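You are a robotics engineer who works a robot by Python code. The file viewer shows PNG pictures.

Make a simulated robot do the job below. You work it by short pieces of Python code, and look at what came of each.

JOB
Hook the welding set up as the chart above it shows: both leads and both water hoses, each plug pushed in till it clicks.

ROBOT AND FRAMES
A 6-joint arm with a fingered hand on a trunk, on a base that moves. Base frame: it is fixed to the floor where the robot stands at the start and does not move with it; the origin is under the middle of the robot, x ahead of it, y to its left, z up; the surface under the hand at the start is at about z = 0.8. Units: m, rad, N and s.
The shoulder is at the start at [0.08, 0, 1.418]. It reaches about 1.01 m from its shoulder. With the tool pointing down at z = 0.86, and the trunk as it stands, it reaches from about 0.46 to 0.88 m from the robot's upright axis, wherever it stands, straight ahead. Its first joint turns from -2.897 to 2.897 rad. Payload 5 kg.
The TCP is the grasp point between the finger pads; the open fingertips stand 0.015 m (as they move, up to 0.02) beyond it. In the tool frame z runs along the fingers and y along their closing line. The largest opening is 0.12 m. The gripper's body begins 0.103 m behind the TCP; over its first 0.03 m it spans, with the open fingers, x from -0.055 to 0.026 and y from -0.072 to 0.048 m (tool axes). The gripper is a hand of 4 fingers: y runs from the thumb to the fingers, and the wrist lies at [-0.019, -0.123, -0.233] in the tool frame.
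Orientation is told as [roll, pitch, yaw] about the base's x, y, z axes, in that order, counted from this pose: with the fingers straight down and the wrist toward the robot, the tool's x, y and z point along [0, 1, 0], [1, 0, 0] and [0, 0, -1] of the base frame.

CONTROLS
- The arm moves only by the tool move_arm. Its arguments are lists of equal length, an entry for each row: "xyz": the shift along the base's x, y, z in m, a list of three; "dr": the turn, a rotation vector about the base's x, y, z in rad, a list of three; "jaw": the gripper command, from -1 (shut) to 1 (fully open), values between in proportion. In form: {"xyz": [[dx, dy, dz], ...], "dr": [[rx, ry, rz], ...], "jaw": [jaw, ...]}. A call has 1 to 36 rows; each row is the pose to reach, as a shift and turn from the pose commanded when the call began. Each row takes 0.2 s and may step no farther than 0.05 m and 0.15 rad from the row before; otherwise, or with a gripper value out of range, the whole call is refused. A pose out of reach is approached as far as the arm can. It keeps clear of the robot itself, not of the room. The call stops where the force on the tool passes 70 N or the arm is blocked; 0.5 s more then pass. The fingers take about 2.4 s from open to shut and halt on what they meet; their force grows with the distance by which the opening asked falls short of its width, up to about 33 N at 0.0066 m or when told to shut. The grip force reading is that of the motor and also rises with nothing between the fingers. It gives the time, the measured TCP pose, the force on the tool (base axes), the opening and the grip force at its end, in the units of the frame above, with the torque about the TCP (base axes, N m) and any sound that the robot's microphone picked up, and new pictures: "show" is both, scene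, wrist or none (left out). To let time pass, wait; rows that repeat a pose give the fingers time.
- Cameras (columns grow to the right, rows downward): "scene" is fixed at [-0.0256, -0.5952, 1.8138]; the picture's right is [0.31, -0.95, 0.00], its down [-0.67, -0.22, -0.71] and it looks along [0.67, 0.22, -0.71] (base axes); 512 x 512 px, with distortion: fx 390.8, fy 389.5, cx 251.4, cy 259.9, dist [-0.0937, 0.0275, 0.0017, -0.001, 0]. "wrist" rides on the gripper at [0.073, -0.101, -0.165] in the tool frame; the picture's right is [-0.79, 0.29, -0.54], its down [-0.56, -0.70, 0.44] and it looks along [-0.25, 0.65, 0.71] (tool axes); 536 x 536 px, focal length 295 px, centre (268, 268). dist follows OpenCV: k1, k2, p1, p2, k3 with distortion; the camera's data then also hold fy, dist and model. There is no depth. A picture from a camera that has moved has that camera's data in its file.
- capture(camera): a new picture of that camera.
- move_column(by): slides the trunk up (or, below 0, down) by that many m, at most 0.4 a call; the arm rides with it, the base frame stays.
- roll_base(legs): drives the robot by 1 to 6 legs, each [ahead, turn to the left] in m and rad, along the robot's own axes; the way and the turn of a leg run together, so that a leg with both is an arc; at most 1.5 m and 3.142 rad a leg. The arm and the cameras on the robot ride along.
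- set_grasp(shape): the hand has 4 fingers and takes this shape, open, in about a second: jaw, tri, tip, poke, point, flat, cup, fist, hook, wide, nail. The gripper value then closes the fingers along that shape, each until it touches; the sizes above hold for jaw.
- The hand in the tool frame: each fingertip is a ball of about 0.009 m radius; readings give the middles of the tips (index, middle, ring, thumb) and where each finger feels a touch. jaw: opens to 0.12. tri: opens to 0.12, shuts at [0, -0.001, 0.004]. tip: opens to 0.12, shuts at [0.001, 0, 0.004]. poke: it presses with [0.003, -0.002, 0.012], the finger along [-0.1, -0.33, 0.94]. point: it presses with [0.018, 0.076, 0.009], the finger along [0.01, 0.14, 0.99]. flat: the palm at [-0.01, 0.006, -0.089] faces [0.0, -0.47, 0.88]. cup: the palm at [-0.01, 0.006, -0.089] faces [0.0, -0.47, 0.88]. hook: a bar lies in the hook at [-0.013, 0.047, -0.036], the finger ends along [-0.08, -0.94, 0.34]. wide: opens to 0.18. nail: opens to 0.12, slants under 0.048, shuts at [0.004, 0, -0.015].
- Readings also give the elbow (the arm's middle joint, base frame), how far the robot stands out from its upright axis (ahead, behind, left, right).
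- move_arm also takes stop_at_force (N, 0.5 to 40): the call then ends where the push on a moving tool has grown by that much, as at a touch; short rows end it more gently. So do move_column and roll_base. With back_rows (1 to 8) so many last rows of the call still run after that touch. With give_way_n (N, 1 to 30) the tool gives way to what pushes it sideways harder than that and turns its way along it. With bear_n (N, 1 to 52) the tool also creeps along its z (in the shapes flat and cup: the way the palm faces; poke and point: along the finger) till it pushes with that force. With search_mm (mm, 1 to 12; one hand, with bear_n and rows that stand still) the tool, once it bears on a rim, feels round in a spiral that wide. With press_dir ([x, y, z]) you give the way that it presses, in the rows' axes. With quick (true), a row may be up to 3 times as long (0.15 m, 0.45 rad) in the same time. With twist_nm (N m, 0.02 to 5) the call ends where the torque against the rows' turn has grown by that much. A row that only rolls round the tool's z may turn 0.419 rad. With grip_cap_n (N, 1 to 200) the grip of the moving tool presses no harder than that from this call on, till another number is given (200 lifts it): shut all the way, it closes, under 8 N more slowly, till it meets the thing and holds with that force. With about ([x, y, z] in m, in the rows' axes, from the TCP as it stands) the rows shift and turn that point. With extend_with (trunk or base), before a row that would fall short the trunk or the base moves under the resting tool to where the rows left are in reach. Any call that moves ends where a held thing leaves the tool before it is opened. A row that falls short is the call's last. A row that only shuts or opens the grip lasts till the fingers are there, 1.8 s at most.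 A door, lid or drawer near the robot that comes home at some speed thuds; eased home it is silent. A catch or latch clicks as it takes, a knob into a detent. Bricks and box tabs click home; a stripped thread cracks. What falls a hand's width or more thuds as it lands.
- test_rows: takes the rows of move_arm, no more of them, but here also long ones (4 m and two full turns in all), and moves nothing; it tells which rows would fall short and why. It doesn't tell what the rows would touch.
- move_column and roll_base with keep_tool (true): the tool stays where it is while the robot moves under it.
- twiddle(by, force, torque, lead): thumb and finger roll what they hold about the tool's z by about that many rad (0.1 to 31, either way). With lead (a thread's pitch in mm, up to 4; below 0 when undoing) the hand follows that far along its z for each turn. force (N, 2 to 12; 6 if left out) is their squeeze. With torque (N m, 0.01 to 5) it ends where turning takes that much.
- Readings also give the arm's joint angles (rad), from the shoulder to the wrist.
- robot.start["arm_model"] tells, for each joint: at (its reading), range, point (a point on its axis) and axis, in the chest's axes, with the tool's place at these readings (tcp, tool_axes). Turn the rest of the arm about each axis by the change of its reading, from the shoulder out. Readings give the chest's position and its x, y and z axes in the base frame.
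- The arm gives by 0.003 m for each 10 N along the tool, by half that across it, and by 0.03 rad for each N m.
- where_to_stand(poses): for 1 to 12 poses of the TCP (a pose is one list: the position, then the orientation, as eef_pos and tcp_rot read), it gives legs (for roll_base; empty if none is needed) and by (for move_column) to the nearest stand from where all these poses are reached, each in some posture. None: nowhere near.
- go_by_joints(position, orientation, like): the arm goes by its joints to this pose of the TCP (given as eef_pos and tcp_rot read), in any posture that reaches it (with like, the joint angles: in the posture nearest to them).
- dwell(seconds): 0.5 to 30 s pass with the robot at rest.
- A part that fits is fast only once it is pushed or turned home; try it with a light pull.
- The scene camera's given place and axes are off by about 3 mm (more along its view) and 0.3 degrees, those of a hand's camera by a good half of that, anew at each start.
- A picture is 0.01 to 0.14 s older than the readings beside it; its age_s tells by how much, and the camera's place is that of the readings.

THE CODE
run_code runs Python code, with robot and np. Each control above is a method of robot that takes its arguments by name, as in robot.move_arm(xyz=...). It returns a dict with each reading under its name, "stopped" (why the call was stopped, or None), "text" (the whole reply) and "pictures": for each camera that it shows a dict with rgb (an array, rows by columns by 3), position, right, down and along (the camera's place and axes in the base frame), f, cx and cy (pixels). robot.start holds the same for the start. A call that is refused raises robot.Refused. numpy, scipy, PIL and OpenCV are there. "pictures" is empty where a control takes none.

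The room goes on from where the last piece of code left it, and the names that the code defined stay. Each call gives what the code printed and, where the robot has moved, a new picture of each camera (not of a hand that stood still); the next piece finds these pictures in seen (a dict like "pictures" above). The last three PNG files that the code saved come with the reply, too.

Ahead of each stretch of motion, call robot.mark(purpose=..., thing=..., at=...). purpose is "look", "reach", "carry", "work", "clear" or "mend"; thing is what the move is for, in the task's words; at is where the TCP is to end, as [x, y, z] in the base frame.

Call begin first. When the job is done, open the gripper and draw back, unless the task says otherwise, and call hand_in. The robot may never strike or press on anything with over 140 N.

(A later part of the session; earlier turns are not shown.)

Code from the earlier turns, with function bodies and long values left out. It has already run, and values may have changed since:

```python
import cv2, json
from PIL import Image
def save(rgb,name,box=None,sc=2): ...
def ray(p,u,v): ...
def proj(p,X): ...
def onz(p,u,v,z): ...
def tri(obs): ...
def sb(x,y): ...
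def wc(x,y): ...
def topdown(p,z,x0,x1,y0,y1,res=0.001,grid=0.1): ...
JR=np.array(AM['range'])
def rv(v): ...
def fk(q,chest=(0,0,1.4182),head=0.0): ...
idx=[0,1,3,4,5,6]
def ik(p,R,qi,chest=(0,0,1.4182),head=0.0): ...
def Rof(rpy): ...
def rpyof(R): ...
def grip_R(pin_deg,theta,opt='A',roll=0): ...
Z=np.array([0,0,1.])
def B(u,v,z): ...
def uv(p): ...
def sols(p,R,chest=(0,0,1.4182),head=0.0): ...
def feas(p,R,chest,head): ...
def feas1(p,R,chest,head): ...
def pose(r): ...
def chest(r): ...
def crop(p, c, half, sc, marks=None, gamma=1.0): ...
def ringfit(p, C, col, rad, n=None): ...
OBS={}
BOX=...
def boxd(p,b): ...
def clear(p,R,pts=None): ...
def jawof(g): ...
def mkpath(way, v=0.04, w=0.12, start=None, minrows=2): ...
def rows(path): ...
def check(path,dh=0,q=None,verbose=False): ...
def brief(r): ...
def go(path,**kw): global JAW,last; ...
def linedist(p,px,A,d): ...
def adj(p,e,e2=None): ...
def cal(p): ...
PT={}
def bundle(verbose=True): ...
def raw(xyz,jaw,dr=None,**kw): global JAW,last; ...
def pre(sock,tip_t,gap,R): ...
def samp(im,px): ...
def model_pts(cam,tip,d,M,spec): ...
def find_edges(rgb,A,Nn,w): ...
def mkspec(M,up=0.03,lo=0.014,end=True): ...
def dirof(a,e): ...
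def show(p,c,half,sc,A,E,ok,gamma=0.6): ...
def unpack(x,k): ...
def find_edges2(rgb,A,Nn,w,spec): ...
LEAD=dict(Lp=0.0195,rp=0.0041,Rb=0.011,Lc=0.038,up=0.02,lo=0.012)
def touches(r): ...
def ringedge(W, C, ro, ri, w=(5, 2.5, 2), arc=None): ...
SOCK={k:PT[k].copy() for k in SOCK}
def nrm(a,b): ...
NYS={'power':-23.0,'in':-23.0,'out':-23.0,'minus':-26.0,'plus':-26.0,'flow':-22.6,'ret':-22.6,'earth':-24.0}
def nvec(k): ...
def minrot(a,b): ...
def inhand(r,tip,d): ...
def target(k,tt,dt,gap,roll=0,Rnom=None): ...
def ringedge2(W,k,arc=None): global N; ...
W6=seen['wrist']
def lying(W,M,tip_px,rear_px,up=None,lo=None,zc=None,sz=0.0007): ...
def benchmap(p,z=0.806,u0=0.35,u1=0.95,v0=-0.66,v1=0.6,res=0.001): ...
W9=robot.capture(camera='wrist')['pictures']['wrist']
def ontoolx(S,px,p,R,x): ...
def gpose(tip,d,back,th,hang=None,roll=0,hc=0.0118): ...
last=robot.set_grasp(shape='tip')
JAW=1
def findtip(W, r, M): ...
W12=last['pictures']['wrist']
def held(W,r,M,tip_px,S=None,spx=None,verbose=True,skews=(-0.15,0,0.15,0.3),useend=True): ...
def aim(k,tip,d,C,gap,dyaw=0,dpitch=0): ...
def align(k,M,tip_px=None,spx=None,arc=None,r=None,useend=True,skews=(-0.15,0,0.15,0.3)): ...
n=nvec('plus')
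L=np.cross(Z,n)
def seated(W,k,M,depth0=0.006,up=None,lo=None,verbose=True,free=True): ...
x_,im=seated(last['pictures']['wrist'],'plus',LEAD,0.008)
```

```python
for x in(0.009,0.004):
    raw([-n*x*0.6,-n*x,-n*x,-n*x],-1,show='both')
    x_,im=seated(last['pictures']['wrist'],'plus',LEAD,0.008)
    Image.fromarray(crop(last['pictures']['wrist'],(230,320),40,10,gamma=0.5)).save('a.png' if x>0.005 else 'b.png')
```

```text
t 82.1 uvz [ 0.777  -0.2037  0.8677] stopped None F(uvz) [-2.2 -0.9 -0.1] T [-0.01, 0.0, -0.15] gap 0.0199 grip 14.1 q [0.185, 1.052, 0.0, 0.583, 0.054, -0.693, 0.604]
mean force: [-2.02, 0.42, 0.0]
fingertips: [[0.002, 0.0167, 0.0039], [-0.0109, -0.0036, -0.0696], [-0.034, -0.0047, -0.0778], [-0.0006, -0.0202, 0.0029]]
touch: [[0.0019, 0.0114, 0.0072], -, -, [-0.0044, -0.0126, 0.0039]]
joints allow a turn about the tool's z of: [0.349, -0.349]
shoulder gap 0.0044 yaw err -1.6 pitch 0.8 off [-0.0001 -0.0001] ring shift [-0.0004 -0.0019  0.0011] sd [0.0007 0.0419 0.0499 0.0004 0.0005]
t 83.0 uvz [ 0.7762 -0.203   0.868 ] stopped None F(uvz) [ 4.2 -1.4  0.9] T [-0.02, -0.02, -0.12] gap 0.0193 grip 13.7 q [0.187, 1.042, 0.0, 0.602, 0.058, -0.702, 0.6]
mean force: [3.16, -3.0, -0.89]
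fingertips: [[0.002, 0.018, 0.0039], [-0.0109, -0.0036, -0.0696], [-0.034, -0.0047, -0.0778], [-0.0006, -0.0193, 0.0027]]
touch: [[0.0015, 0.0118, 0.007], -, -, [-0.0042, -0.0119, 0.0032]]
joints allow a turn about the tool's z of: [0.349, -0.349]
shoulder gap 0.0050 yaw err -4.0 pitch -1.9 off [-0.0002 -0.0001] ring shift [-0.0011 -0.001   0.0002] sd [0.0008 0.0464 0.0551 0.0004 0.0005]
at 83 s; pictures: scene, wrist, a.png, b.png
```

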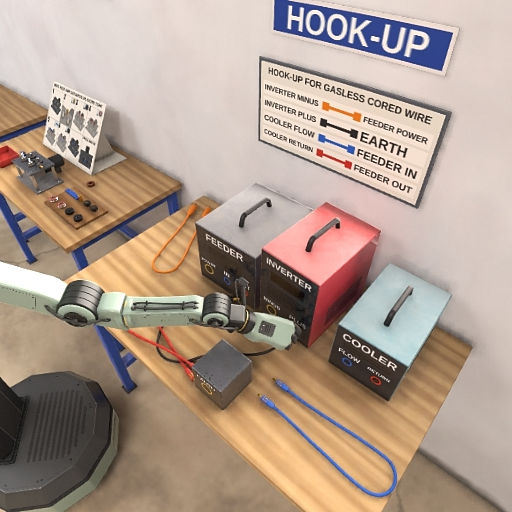

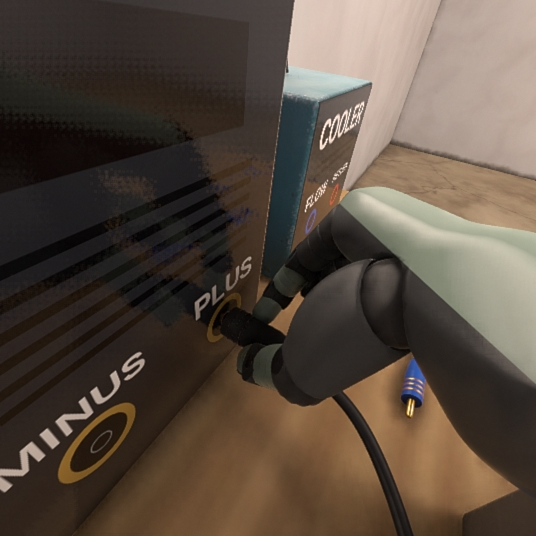

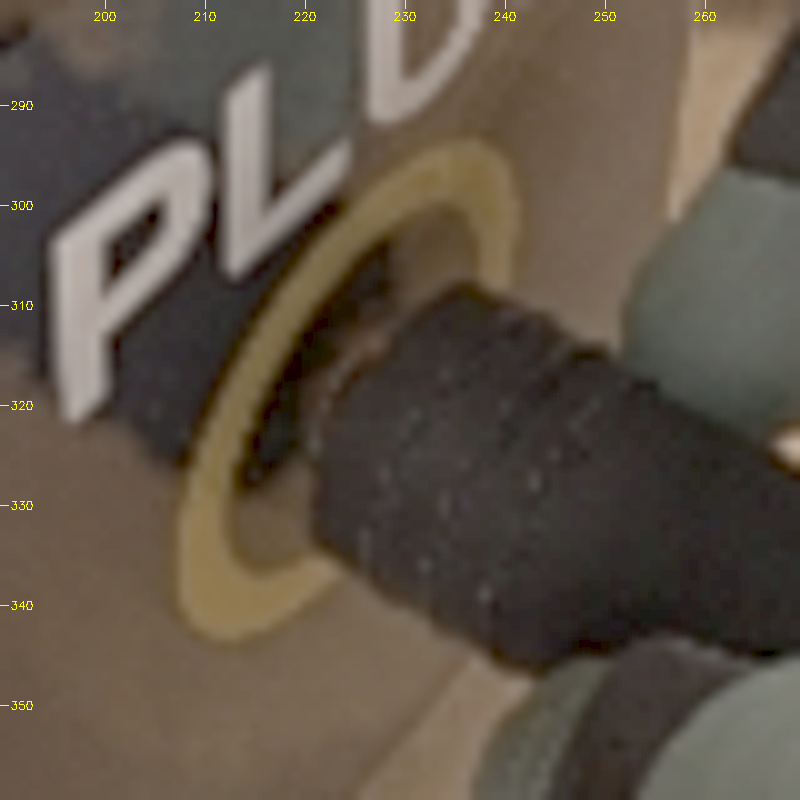

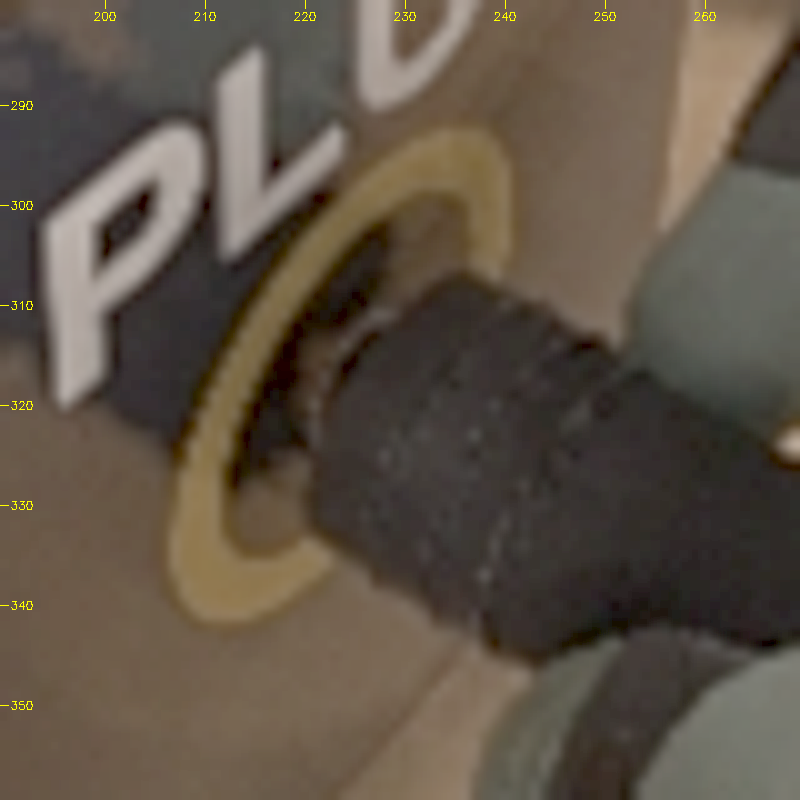

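```python
p,R=pose(last);ft=np.array(last['fingertips']);mid=p+R@((ft[0]+ft[3])/2)
C=SOCK['plus']+B(-0.0006,-0.0013,0.0005);e=mid-C;print(e@n,e@L,e@Z, 'skew',np.degrees(np.arcsin(R[:,1]@n)))
R2=grip_R(NYS['plus'],36,'A',-10)
inward=-(R2[:,2]-(R2[:,2]@n)*n);inward/=np.linalg.norm(inward)
G2=C-n*0.0365-inward*0.003-R2@np.array([0.001,-0.001,0.0035])
pa=mkpath([(p+n*0.001,R,jawof(0.03)),(G2,R2,jawof(0.032))],v=0.01,w=0.08);check(pa)
check(mkpath([(G2+0.008*n,R2,-1)],start=(G2,R2)))
robot.mark(purpose="work",thing="black lead plug into INVERTER PLUS",at=(G2+0.005*n).tolist())
raw([n*0.002],jawof(0.031))
pa=mkpath([(G2,R2,jawof(0.032))],v=0.008,w=0.08);go(pa,show='both')
p,R=pose(last);ft=np.array(last['fingertips']);W=last['pictures']['wrist']
x_,im=seated(W,'plus',LEAD,0.005,up=0.03,lo=0.02)
Image.fromarray(np.hstack([im,crop(W,(250,335),64,5,list(proj(cal(W),[p+R@ft[0],p+R@ft[3],C-n*0.0365])),gamma=0.5)])).save('a.png')
```

```text
-0.02879124480248344 0.001411171835777838 0.005354193386570061 skew 14.973408217557186
rows 5 ikerr 0.0000 margin 0.58 jump 0.14 clear (np.float64(0.026), 'idx', 'inv') q end [ 0.14  0.92  0.78 -0.27 -0.72  1.07]
rows 2 ikerr 0.0000 margin 0.69 jump 0.48 clear (np.float64(0.034), 'palm1', 'earth') q end [ 0.13  0.95  0.72 -0.29 -0.69  1.09]
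t 83.7 uvz [ 0.7745 -0.2028  0.8677] stopped None F(uvz) [1.6 1.4 0.5] T [-0.04, -0.01, -0.01] gap 0.0208 grip 0.0 q [0.188, 1.044, 0.0, 0.602, 0.059, -0.703, 0.597]
fingertips: [[0.0018, 0.0191, 0.0053], [-0.0109, -0.0036, -0.0696], [-0.034, -0.0047, -0.0778], [-0.0002, -0.0219, 0.0032]]
touch: [[0.002, 0.0126, 0.0083], -, -, [-0.0035, -0.0129, 0.004]]
joints allow a turn about the tool's z of: [0.349, -0.349]
t 85.2 uvz [ 0.7683 -0.2044  0.859 ] stopped None F(uvz) [-1.  -0.4  0.1] T [0.03, 0.0, -0.04] gap 0.0341 grip 0.1 q [0.138, 0.93, 0.0, 0.759, -0.267, -0.707, 1.066]
fingertips: [[0.0005, 0.0249, 0.0051], [-0.0119, -0.0036, -0.0558], [-0.0331, -0.0085, -0.0652], [0.0005, -0.0255, 0.0034]]
joints allow a turn about the tool's z of: [0.524, -0.524]
shoulder gap 0.0046 yaw err -1.4 pitch 1.1 off [-0.0001 -0.0004] ring shift [-0.0011 -0.0007  0.0001] sd [0.0006 0.0364 0.0396 0.0004 0.0006]
at 85 s; pictures: scene, wrist, a.png
```

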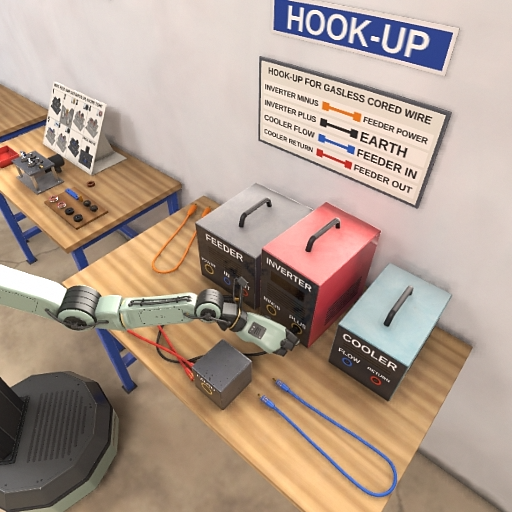

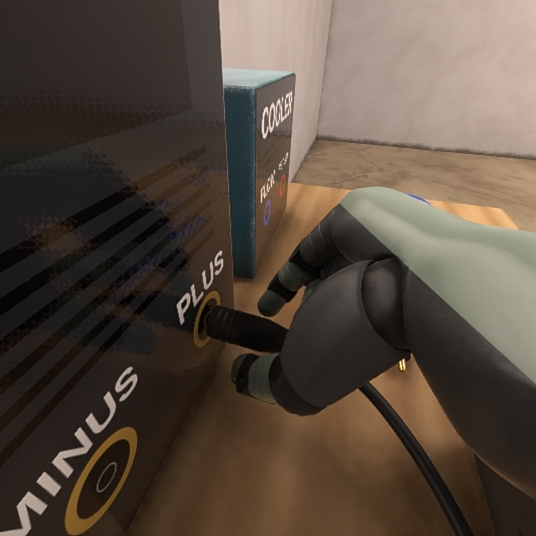

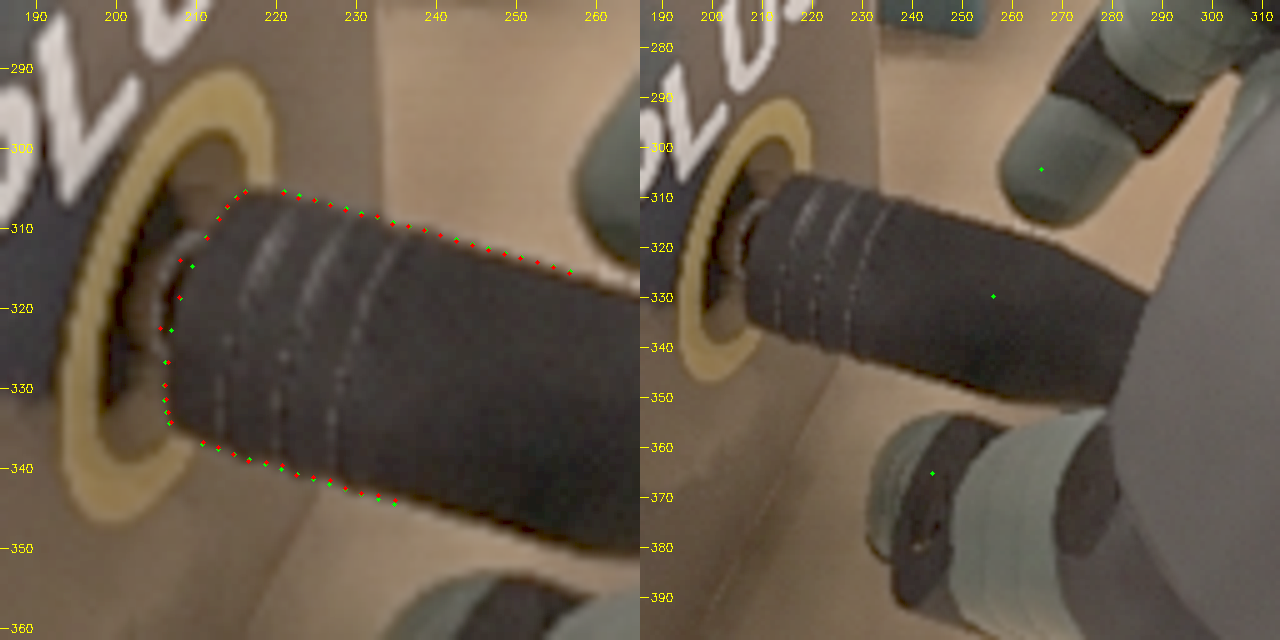

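```python
raw([[0,0,0]]*3,-1,grip_cap_n=33)
raw([[0,0,0]]*9,-1,bear_n=36,give_way_n=1.0,press_dir=n.tolist(),show='both')
x_,im=seated(last['pictures']['wrist'],'plus',LEAD,0.005)
Image.fromarray(crop(last['pictures']['wrist'],(230,320),50,10,gamma=0.5)).save('b.png')
```

```text
t 87.3 uvz [ 0.7686 -0.2044  0.859 ] stopped None F(uvz) [ 0.6  1.9 -0.1] T [-0.01, -0.02, -0.06] gap 0.0171 grip 33.4 q [0.136, 0.934, 0.0, 0.756, -0.271, -0.709, 1.07]
mean force: [-0.27, 0.46, -0.02]
fingertips: [[0.0016, 0.0139, 0.004], [-0.011, -0.0052, -0.067], [-0.0331, -0.0058, -0.0759], [-0.0004, -0.0193, 0.0031]]
touch: [[0.0034, 0.0102, 0.0031], -, -, [-0.0003, -0.0117, 0.002]]
joints allow a turn about the tool's z of: [0.524, -0.524]
t 89.6 uvz [ 0.7792 -0.2056  0.86  ] stopped None F(uvz) [-33.5   3.    0.5] T [0.1, -0.02, -0.29] gap 0.0172 grip 32.7 q [0.113, 0.998, 0.0, 0.625, -0.358, -0.677, 1.176]
mean force: [-21.45, 13.38, 0.37]
fingertips: [[0.0016, 0.0139, 0.004], [-0.0108, -0.0045, -0.0686], [-0.0328, -0.0061, -0.0779], [-0.0068, -0.0182, 0.0017]]
touch: [[0.0022, 0.0103, 0.0029], -, -, [-0.0051, -0.0117, 0.0011]]
joints allow a turn about the tool's z of: [0.175, -0.349]
heard: snap
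shoulder gap -0.0023 yaw err 3.9 pitch 5.1 off [-0.0002 -0.0001] ring shift [-0.0008 -0.0007  0.0003] sd [0.0005 0.0405 0.0454 0.0004 0.0005]
at 90 s; pictures: scene, wrist, b.png
```

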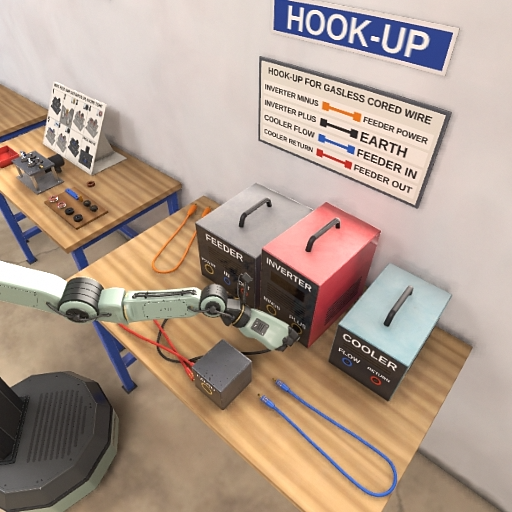

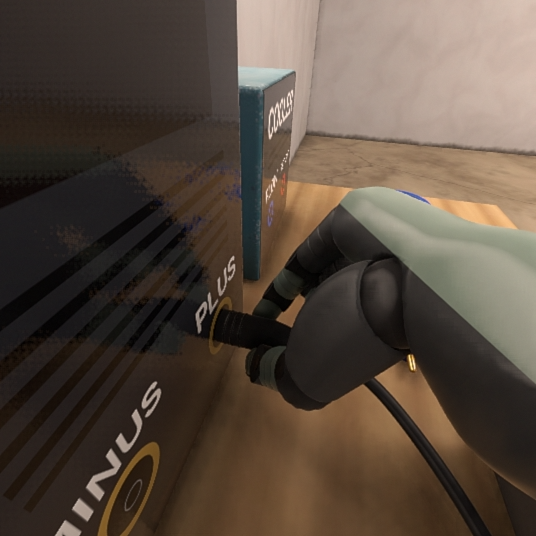

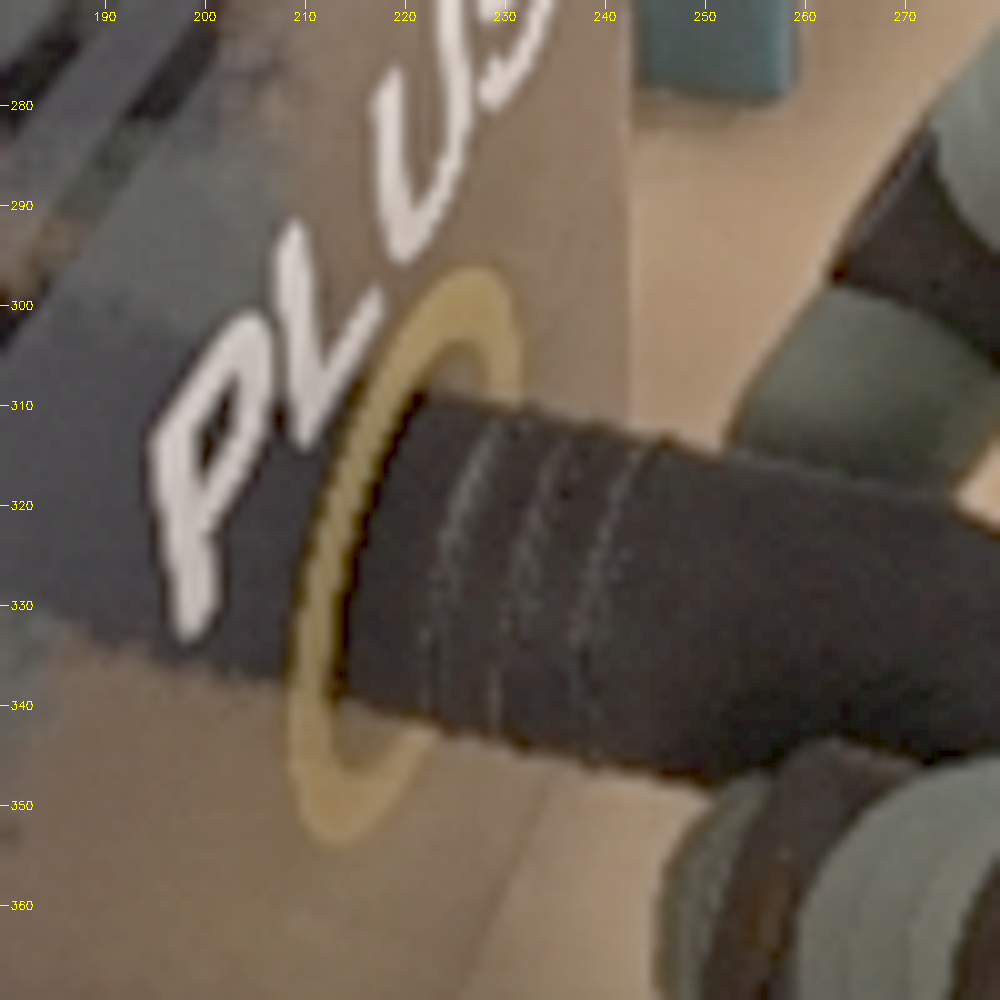

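```python
raw([[0,0,0]]*6,-1,bear_n=6,give_way_n=1.5,press_dir=(-n).tolist(),grip_cap_n=16,show='wrist')
Image.fromarray(crop(last['pictures']['wrist'],(230,320),40,8,gamma=0.5)).save('b.png')
if uv(pose(last)[0])[0]>0.770:
    robot.mark(purpose="clear",thing="black lead plug in INVERTER PLUS",at=B(0.72,-0.04,0.95).tolist())
    raw([n*0.003],jawof(0.042))
    p,R=pose(last)
    pa=mkpath([(p+B(-0.015,0.012,0.04),R,jawof(0.045)),(B(0.715,-0.06,0.96),grip_R(-45,38),jawof(0.045))],v=0.04)
    check(pa);go(pa,show='both')
    Image.fromarray(benchmap(last['pictures']['scene'])).save('a.png')
```

```text
t 91.3 uvz [ 0.7742 -0.2026  0.8592] stopped None F(uvz) [ 9.  -0.  -0.2] T [0.01, 0.0, 0.04] gap 0.0177 grip 16.1 q [0.126, 0.944, 0.0, 0.737, -0.311, -0.709, 1.121]
mean force: [-3.6, -0.57, -0.26]
fingertips: [[0.0017, 0.0158, 0.0046], [-0.0102, -0.0032, -0.069], [-0.0331, -0.0049, -0.0778], [-0.0019, -0.019, 0.0029]]
touch: [[0.0021, 0.011, 0.0047], -, -, [-0.0009, -0.0123, 0.0013]]
joints allow a turn about the tool's z of: [0.524, -0.524]
t 92.1 uvz [ 0.7737 -0.2036  0.8593] stopped None F(uvz) [-0.8  0.4  0.5] T [0.0, 0.01, 0.02] gap 0.0209 grip 0.0 q [0.122, 0.949, 0.0, 0.726, -0.319, -0.709, 1.133]
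fingertips: [[0.001, 0.0187, 0.005], [-0.0102, -0.0032, -0.069], [-0.0331, -0.0049, -0.0778], [-0.0019, -0.0226, 0.0025]]
joints allow a turn about the tool's z of: [0.349, -0.524]
rows 6 ikerr 0.0000 margin 0.51 jump 0.19 clear (np.float64(0.042), 'thm', 'inv') q end [-0.04  0.71  1.56 -0.47 -1.5   1.37]
t 94.1 uvz [ 0.7162 -0.0603  0.9631] stopped None F(uvz) [ 0.1 -0.3 -0.6] T [0.03, 0.0, -0.02] gap 0.0447 grip 0.2 q [-0.042, 0.716, 0.0, 1.566, -0.471, -1.499, 1.381]
fingertips: [[-0.0007, 0.0318, 0.0046], [-0.0106, -0.0042, -0.0552], [-0.0327, -0.0077, -0.0655], [0.0005, -0.0311, 0.0024]]
joints allow a turn about the tool's z of: [1.745, -4.014]
at 94 s; pictures: scene, wrist, b.png, a.png
```

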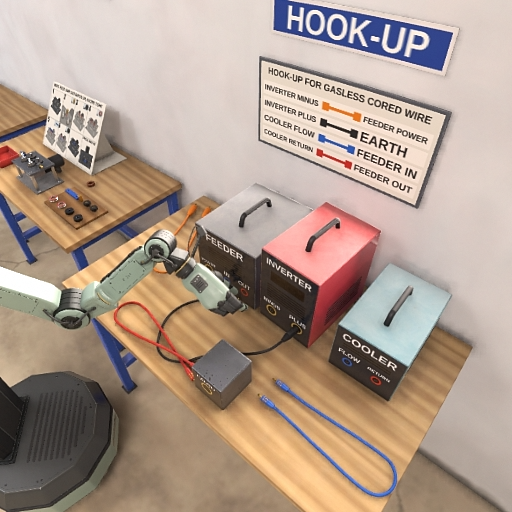

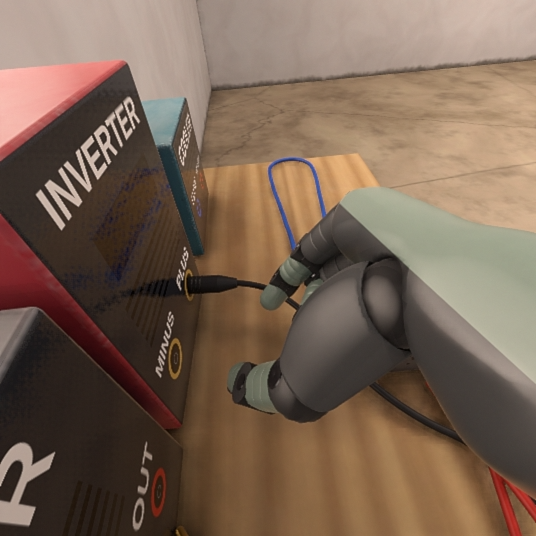

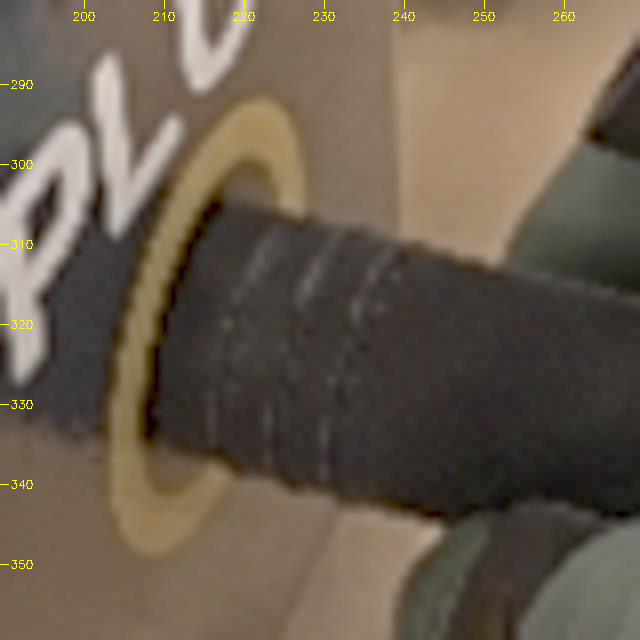

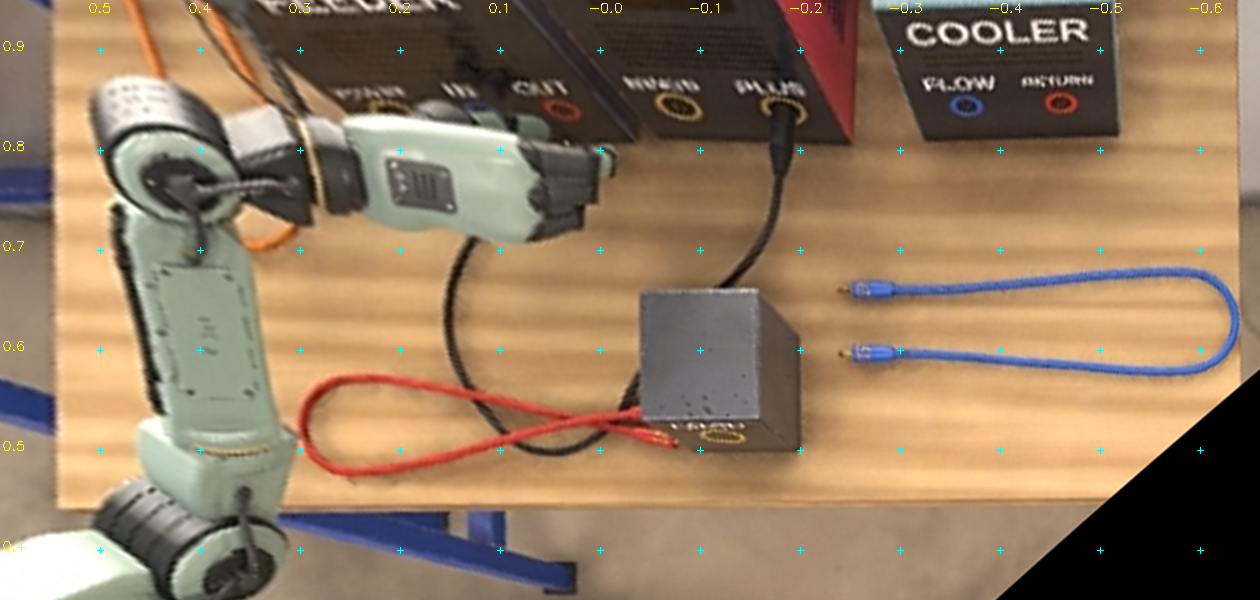

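```python
robot.mark(purpose="reach",thing="black lead, second plug",at=B(0.765,0.07,0.815).tolist())
def safe(path,mc=0.0,mm=0.03,dh=0):
    P,Q,J,p0,Q0=path;c,hd=chest(last);q=np.array(last['joint angles']);worst=(9,);m=9;em=0
    for p,R in zip(P,Q):
        q,e=ik(p,R,q,c,hd);m=min(m,np.minimum(q-JR[:,0],JR[:,1]-q)[idx].min());em=max(em,e);worst=min(worst,clear(p,R,fk(q,c,hd)[2]))
    print('rows',len(P),'ikerr %.4f margin %.2f'%(em,m),'clear',worst,'q end',q[idx].round(2))
    assert em<0.002 and m>=mm and worst[0]>=mc,'path not safe'
    return path
BOX['inv']=([0.81,-0.253,0.79],[1.14,-0.058,1.085])
go(safe(mkpath([(B(0.735,0.075,0.885),grip_R(-58,42),jawof(0.044))])),show='both')
W=last['pictures']['wrist'];Image.fromarray(crop(W,(220,365),80,7,gamma=0.6)).save('a.png')
```

```text
rows 5 ikerr 0.0000 margin 0.42 clear (np.float64(0.043), 'cam', 'feeder') q end [-0.34  0.54  1.6  -0.8  -1.59  1.83]
t 95.5 uvz [0.7344 0.076  0.8836] stopped None F(uvz) [0.7 1.3 0.3] T [-0.04, -0.03, -0.02] gap 0.0443 grip 0.1 q [-0.339, 0.538, 0.0, 1.604, -0.801, -1.583, 1.831]
fingertips: [[0.0008, 0.0309, 0.0044], [-0.0106, -0.0042, -0.0552], [-0.0327, -0.0077, -0.0655], [-0.0002, -0.033, 0.0032]]
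joints allow a turn about the tool's z of: [0.873, -4.189]
at 96 s; pictures: scene, wrist, a.png
```

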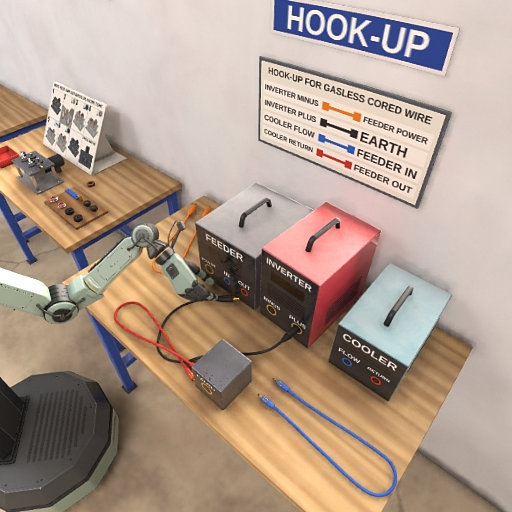

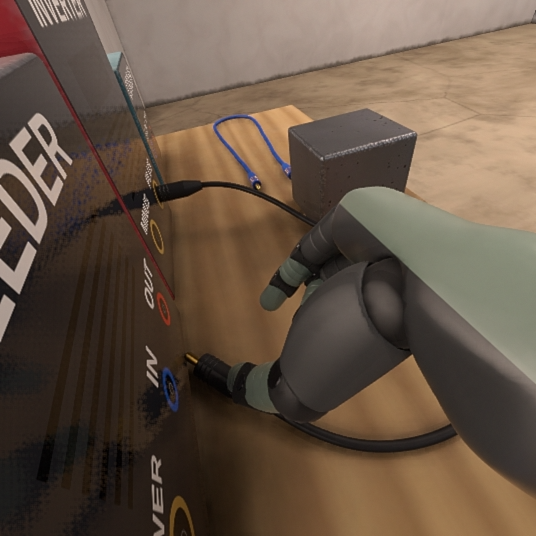

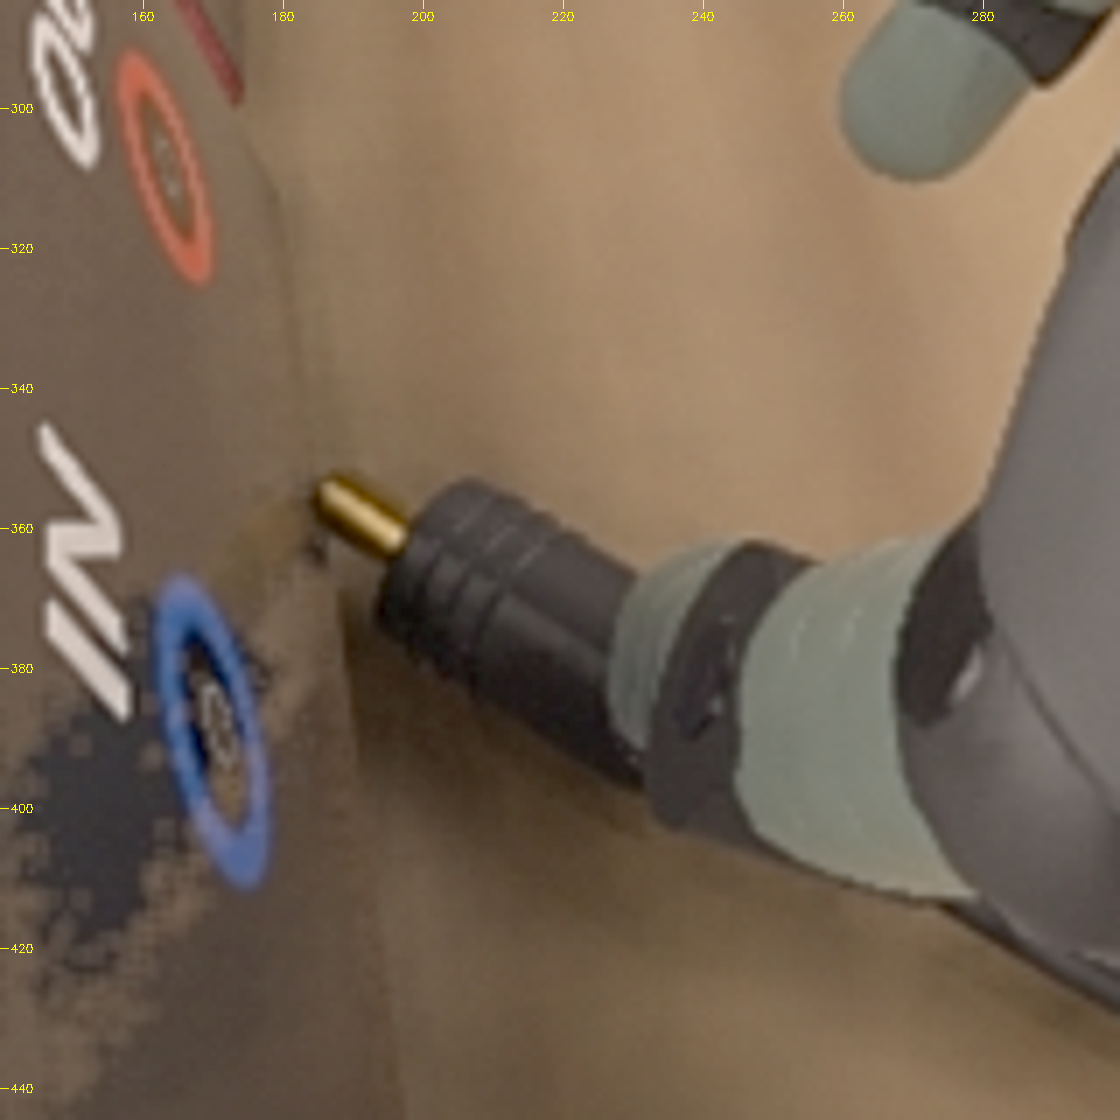

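```python
W13=last['pictures']['wrist']
tipL,dL,im=lying(W13,LEAD,(187,354.5),(228,382),up=0.022,lo=0.03)
ims=[cv2.resize(im,(450,450))]
for k in('in','out'):
    px,sc_,i2=ringedge2(W13,k);print(k,px,sc_);OBS[k].append((W13,*px));ims.append(i2)
Image.fromarray(np.hstack(ims)).save('a.png')
for Wx in(W6,W9,W12):
    px,sc_,i2=ringedge2(Wx,'plus');OBS['plus'].append((Wx,*px))
for Wx in(W9,):
    px,sc_,i2=ringedge2(Wx,'minus');OBS['minus'].append((Wx,*px));print(px,sc_)
bundle(False)
for k in SOCK: print(k,uv(PT[k]))
tipL,dL,im=lying(W13,LEAD,(187,354.5),(228,382),up=0.022,lo=0.03)
for th,hg,ro in((42,-60,0),(42,-64,0),(44,-66,0),(42,-66,6),(42,-70,6)):
    G,RG=gpose(tipL,dL,0.051,th,hang=hg,roll=ro);print(th,hg,ro,uv(G),clear(G,RG))
```

```text
tip [ 0.7465 -0.3032  0.8111] uvz [0.8053 0.0266 0.8111] yaw -72.5 pitch 0.1 | rough yaw -75.1
in [170.3771 388.5027] 0.9676666909712707
out [163.3191 308.3338] 0.9634191451567627
[164.5427 443.8773] 0.9803010159001194
wrist [ 0.0015 -0.0014  0.0002  0.002   0.0023 -0.0015] scene [-0.0019 -0.0012  0.0034  0.003   0.0011 -0.0014] pp [0.0002 0.0006 0.0002 0.001  0.0006 0.0008] cost 19.54425544996106
power [0.8052 0.1667 0.8571]
in [0.8057 0.0825 0.8605]
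out [0.8074 0.0079 0.8612]
minus [ 0.8106 -0.1033  0.861 ]
plus [ 0.8067 -0.2029  0.8619]
flow [ 0.8106 -0.3754  0.8613]
ret [ 0.8127 -0.4651  0.8615]
earth [ 0.498  -0.145   0.8599]
tip [ 0.7465 -0.303   0.8112] uvz [0.8052 0.0269 0.8112] yaw -72.6 pitch 0.1 | rough yaw -75.2
42 -60 0 [0.769  0.0662 0.8148] (np.float64(0.003), 'cam', 'feeder')
42 -64 0 [0.7691 0.0664 0.8148] (np.float64(-0.005), 'cam', 'feeder')
44 -66 0 [0.7691 0.0666 0.8147] (np.float64(-0.004), 'cam', 'feeder')
42 -66 6 [0.7689 0.0663 0.8147] (np.float64(0.004), 'cam', 'feeder')
42 -70 6 [0.769  0.0664 0.8147] (np.float64(-0.003), 'cam', 'feeder')
at 96 s; pictures: a.png
```

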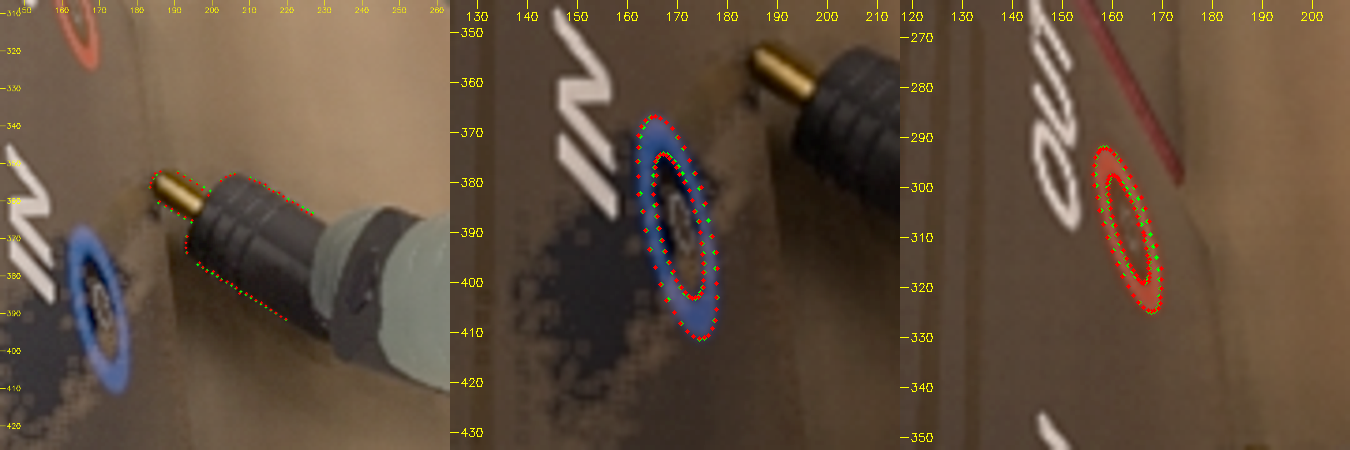

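```python
RG_={'y':(0.0201,0.0149),'w':(0.015,0.0098)}
for k in SOCK: SOCK[k]=PT[k].copy();SOCK[k][2]=0.8608
G,RG=gpose(tipL,dL,0.051,42,hang=-61.5,hc=0.0108)
robot.mark(purpose="reach",thing="black lead, second plug",at=G.tolist())
pa=mkpath([(G+0.035*Z,RG,jawof(0.042)),(G+0.008*Z,RG,jawof(0.042)),(G,RG,jawof(0.04))],v=0.014)
go(safe(pa,-0.002))
raw([[0,0,0]]*2,[JAW-0.1,-1],grip_cap_n=16,show='both')
tip,d,im=held(last['pictures']['wrist'],last,LEAD,findtip(last['pictures']['wrist'],last,LEAD));Image.fromarray(im).save('a.png')
```

```text
rows 8 ikerr 0.0000 margin 0.43 clear (np.float64(0.0), 'cam', 'feeder') q end [-0.36  0.59  1.29 -0.85 -1.46  2.07]
t 97.6 uvz [0.7679 0.067  0.8143] stopped None F(uvz) [0.7 0.4 3.1] T [0.02, -0.01, 0.04] gap 0.0389 grip 0.0 q [-0.354, 0.595, 0.0, 1.29, -0.845, -1.463, 2.065]
fingertips: [[0.0004, 0.0278, 0.0043], [-0.0121, -0.0048, -0.0546], [-0.0327, -0.0077, -0.0655], [0.0009, -0.0299, 0.0033]]
touch: [[-0.0062, 0.0302, 0.0142], -, -, [-0.0055, -0.032, 0.0151]]
joints allow a turn about the tool's z of: [1.222, -1.571]
t 98.7 uvz [0.7679 0.0657 0.8139] stopped None F(uvz) [-1.6  0.9  4.1] T [0.0, -0.01, -0.06] gap 0.0269 grip 15.7 q [-0.354, 0.595, 0.0, 1.286, -0.846, -1.464, 2.066]
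mean force: [0.11, 0.48, 2.71]
fingertips: [[0.0019, 0.0172, 0.004], [-0.0102, -0.0045, -0.0655], [-0.0325, -0.0082, -0.0738], [0.0011, -0.0208, 0.0025]]
touch: [[0.0026, 0.0109, 0.0044], -, -, [0.0015, -0.0122, 0.0009]]
joints allow a turn about the tool's z of: [1.222, -1.571]
tip uvz [0.8054 0.0259 0.8092] yaw -72.2 pitch -0.3 | in hand: theta 42.0 skew 10.7 grip at 0.0516 off [ 0.0025  0.0002 -0.0029] sd [0.0004 0.001  0.0013 0.0118 0.0195] cost 10.9
at 99 s; pictures: scene, wrist, a.png
```

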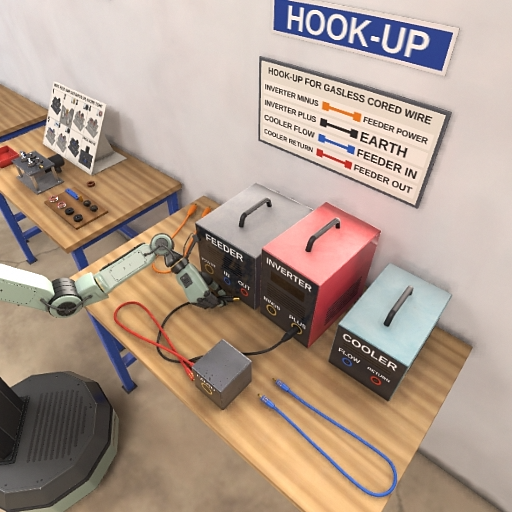

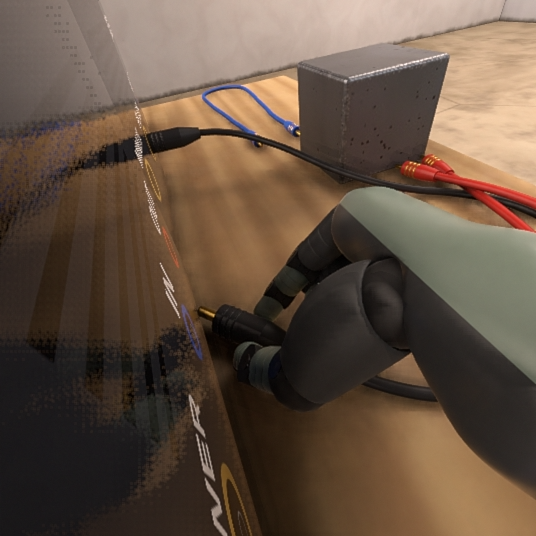

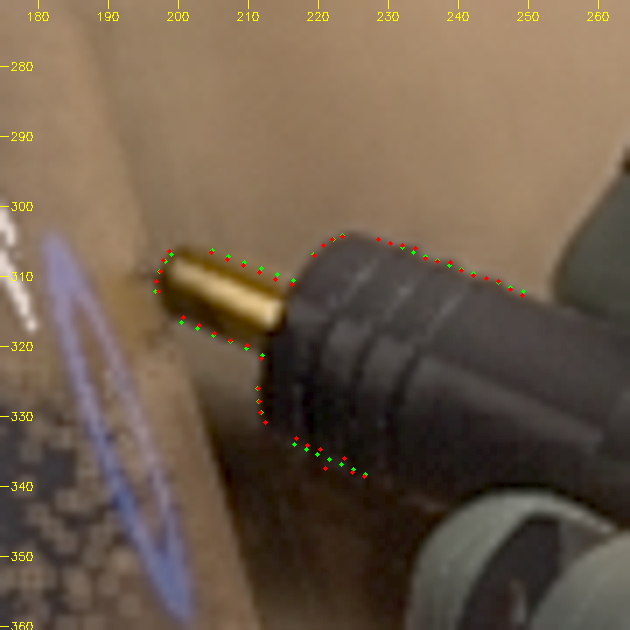

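```python
robot.mark(purpose="carry",thing="black lead, second plug, to EARTH",at=B(0.44,-0.145,0.865).tolist())
pa=mkpath([(B(0.75,0.075,0.86),grip_R(-60,43),-1),(B(0.72,0.04,1.08),grip_R(-48,56),-1),(B(0.68,-0.13,1.22),grip_R(-34,66),-1)],v=0.042)
go(safe(pa,-0.002),show='both')
save(last['pictures']['scene']['rgb'],'a.png',(80,170,400,450),3.5)
```

```text
rows 13 ikerr 0.0000 margin 0.41 clear (np.float64(0.012), 'cam', 'feeder') q end [ 0.22  0.94  1.72  0.03 -1.42  1.3 ]
t 101.8 uvz [ 0.6809 -0.1274  1.2205] stopped None F(uvz) [-0.3 -0.1 -1. ] T [-0.05, -0.04, 0.0] gap 0.0239 grip 15.9 q [0.218, 0.939, 0.0, 1.723, 0.026, -1.421, 1.297]
fingertips: [[0.0019, 0.0172, 0.004], [-0.0115, -0.0016, -0.0698], [-0.0326, -0.0052, -0.0778], [0.0022, -0.0194, 0.0029]]
touch: [[0.0031, 0.0107, 0.0045], -, -, [0.0013, -0.0132, 0.0027]]
joints allow a turn about the tool's z of: [1.222, -3.665]
at 102 s; pictures: scene, wrist, a.png
```

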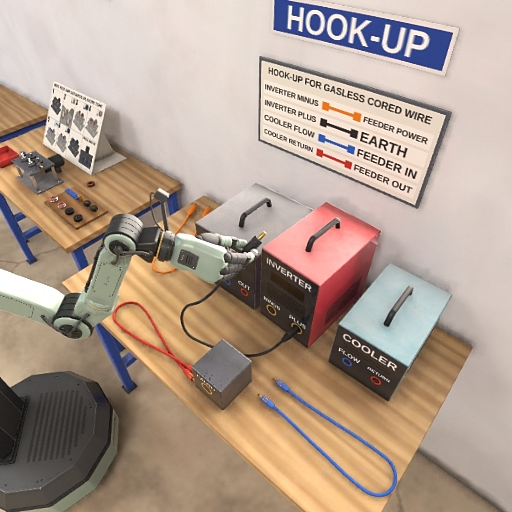

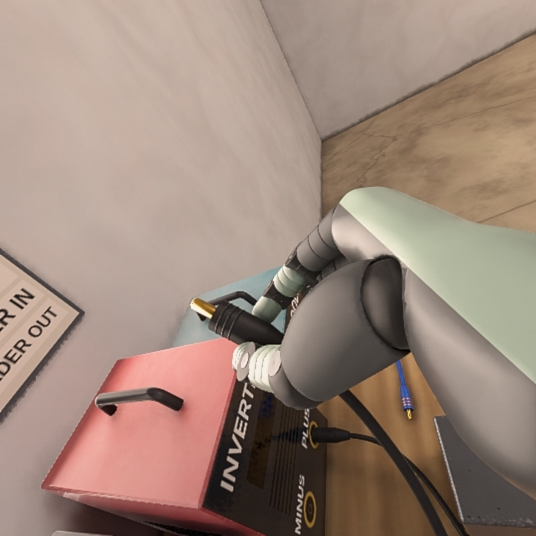

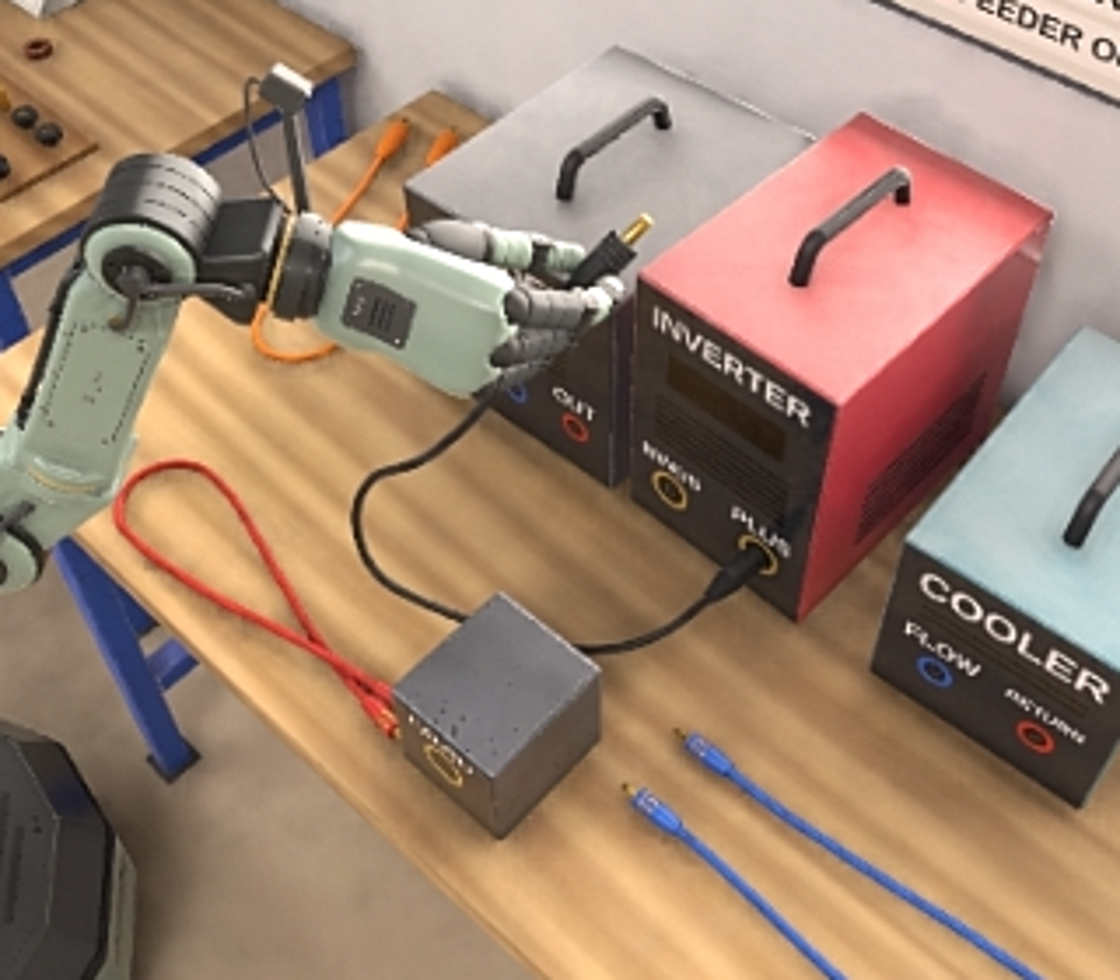

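```python
pa=mkpath([(B(0.65,-0.29,1.40),grip_R(-30,78),-1),(B(0.49,-0.32,1.37),grip_R(-26,80),-1)],v=0.045)
print(max(np.linalg.norm(p-B(0.745,-0.205,0.86)) for p in pa[0]))
go(safe(pa),show='both')
save(last['pictures']['scene']['rgb'],'a.png',(80,170,400,450),3.5)
```

```text
0.5816786054171152
rows 15 ikerr 0.0000 margin 0.61 clear (np.float64(0.173), 'elbow', 'bench') q end [ 0.72  1.32  1.12  0.76 -1.18  1.  ]
t 106.0 uvz [ 0.4901 -0.3233  1.3709] stopped None F(uvz) [-0.4  1.5 -1.5] T [-0.02, -0.05, 0.01] gap 0.0239 grip 16.2 q [0.717, 1.323, 0.0, 1.105, 0.77, -1.171, 0.986]
fingertips: [[0.0019, 0.0172, 0.004], [-0.0115, -0.0016, -0.0698], [-0.0326, -0.0052, -0.0778], [0.0022, -0.0194, 0.0029]]
touch: [[0.0033, 0.0106, 0.0036], -, -, [0.0006, -0.0135, 0.0038]]
joints allow a turn about the tool's z of: [0.873, -1.047]
at 106 s; pictures: scene, wrist, a.png
```

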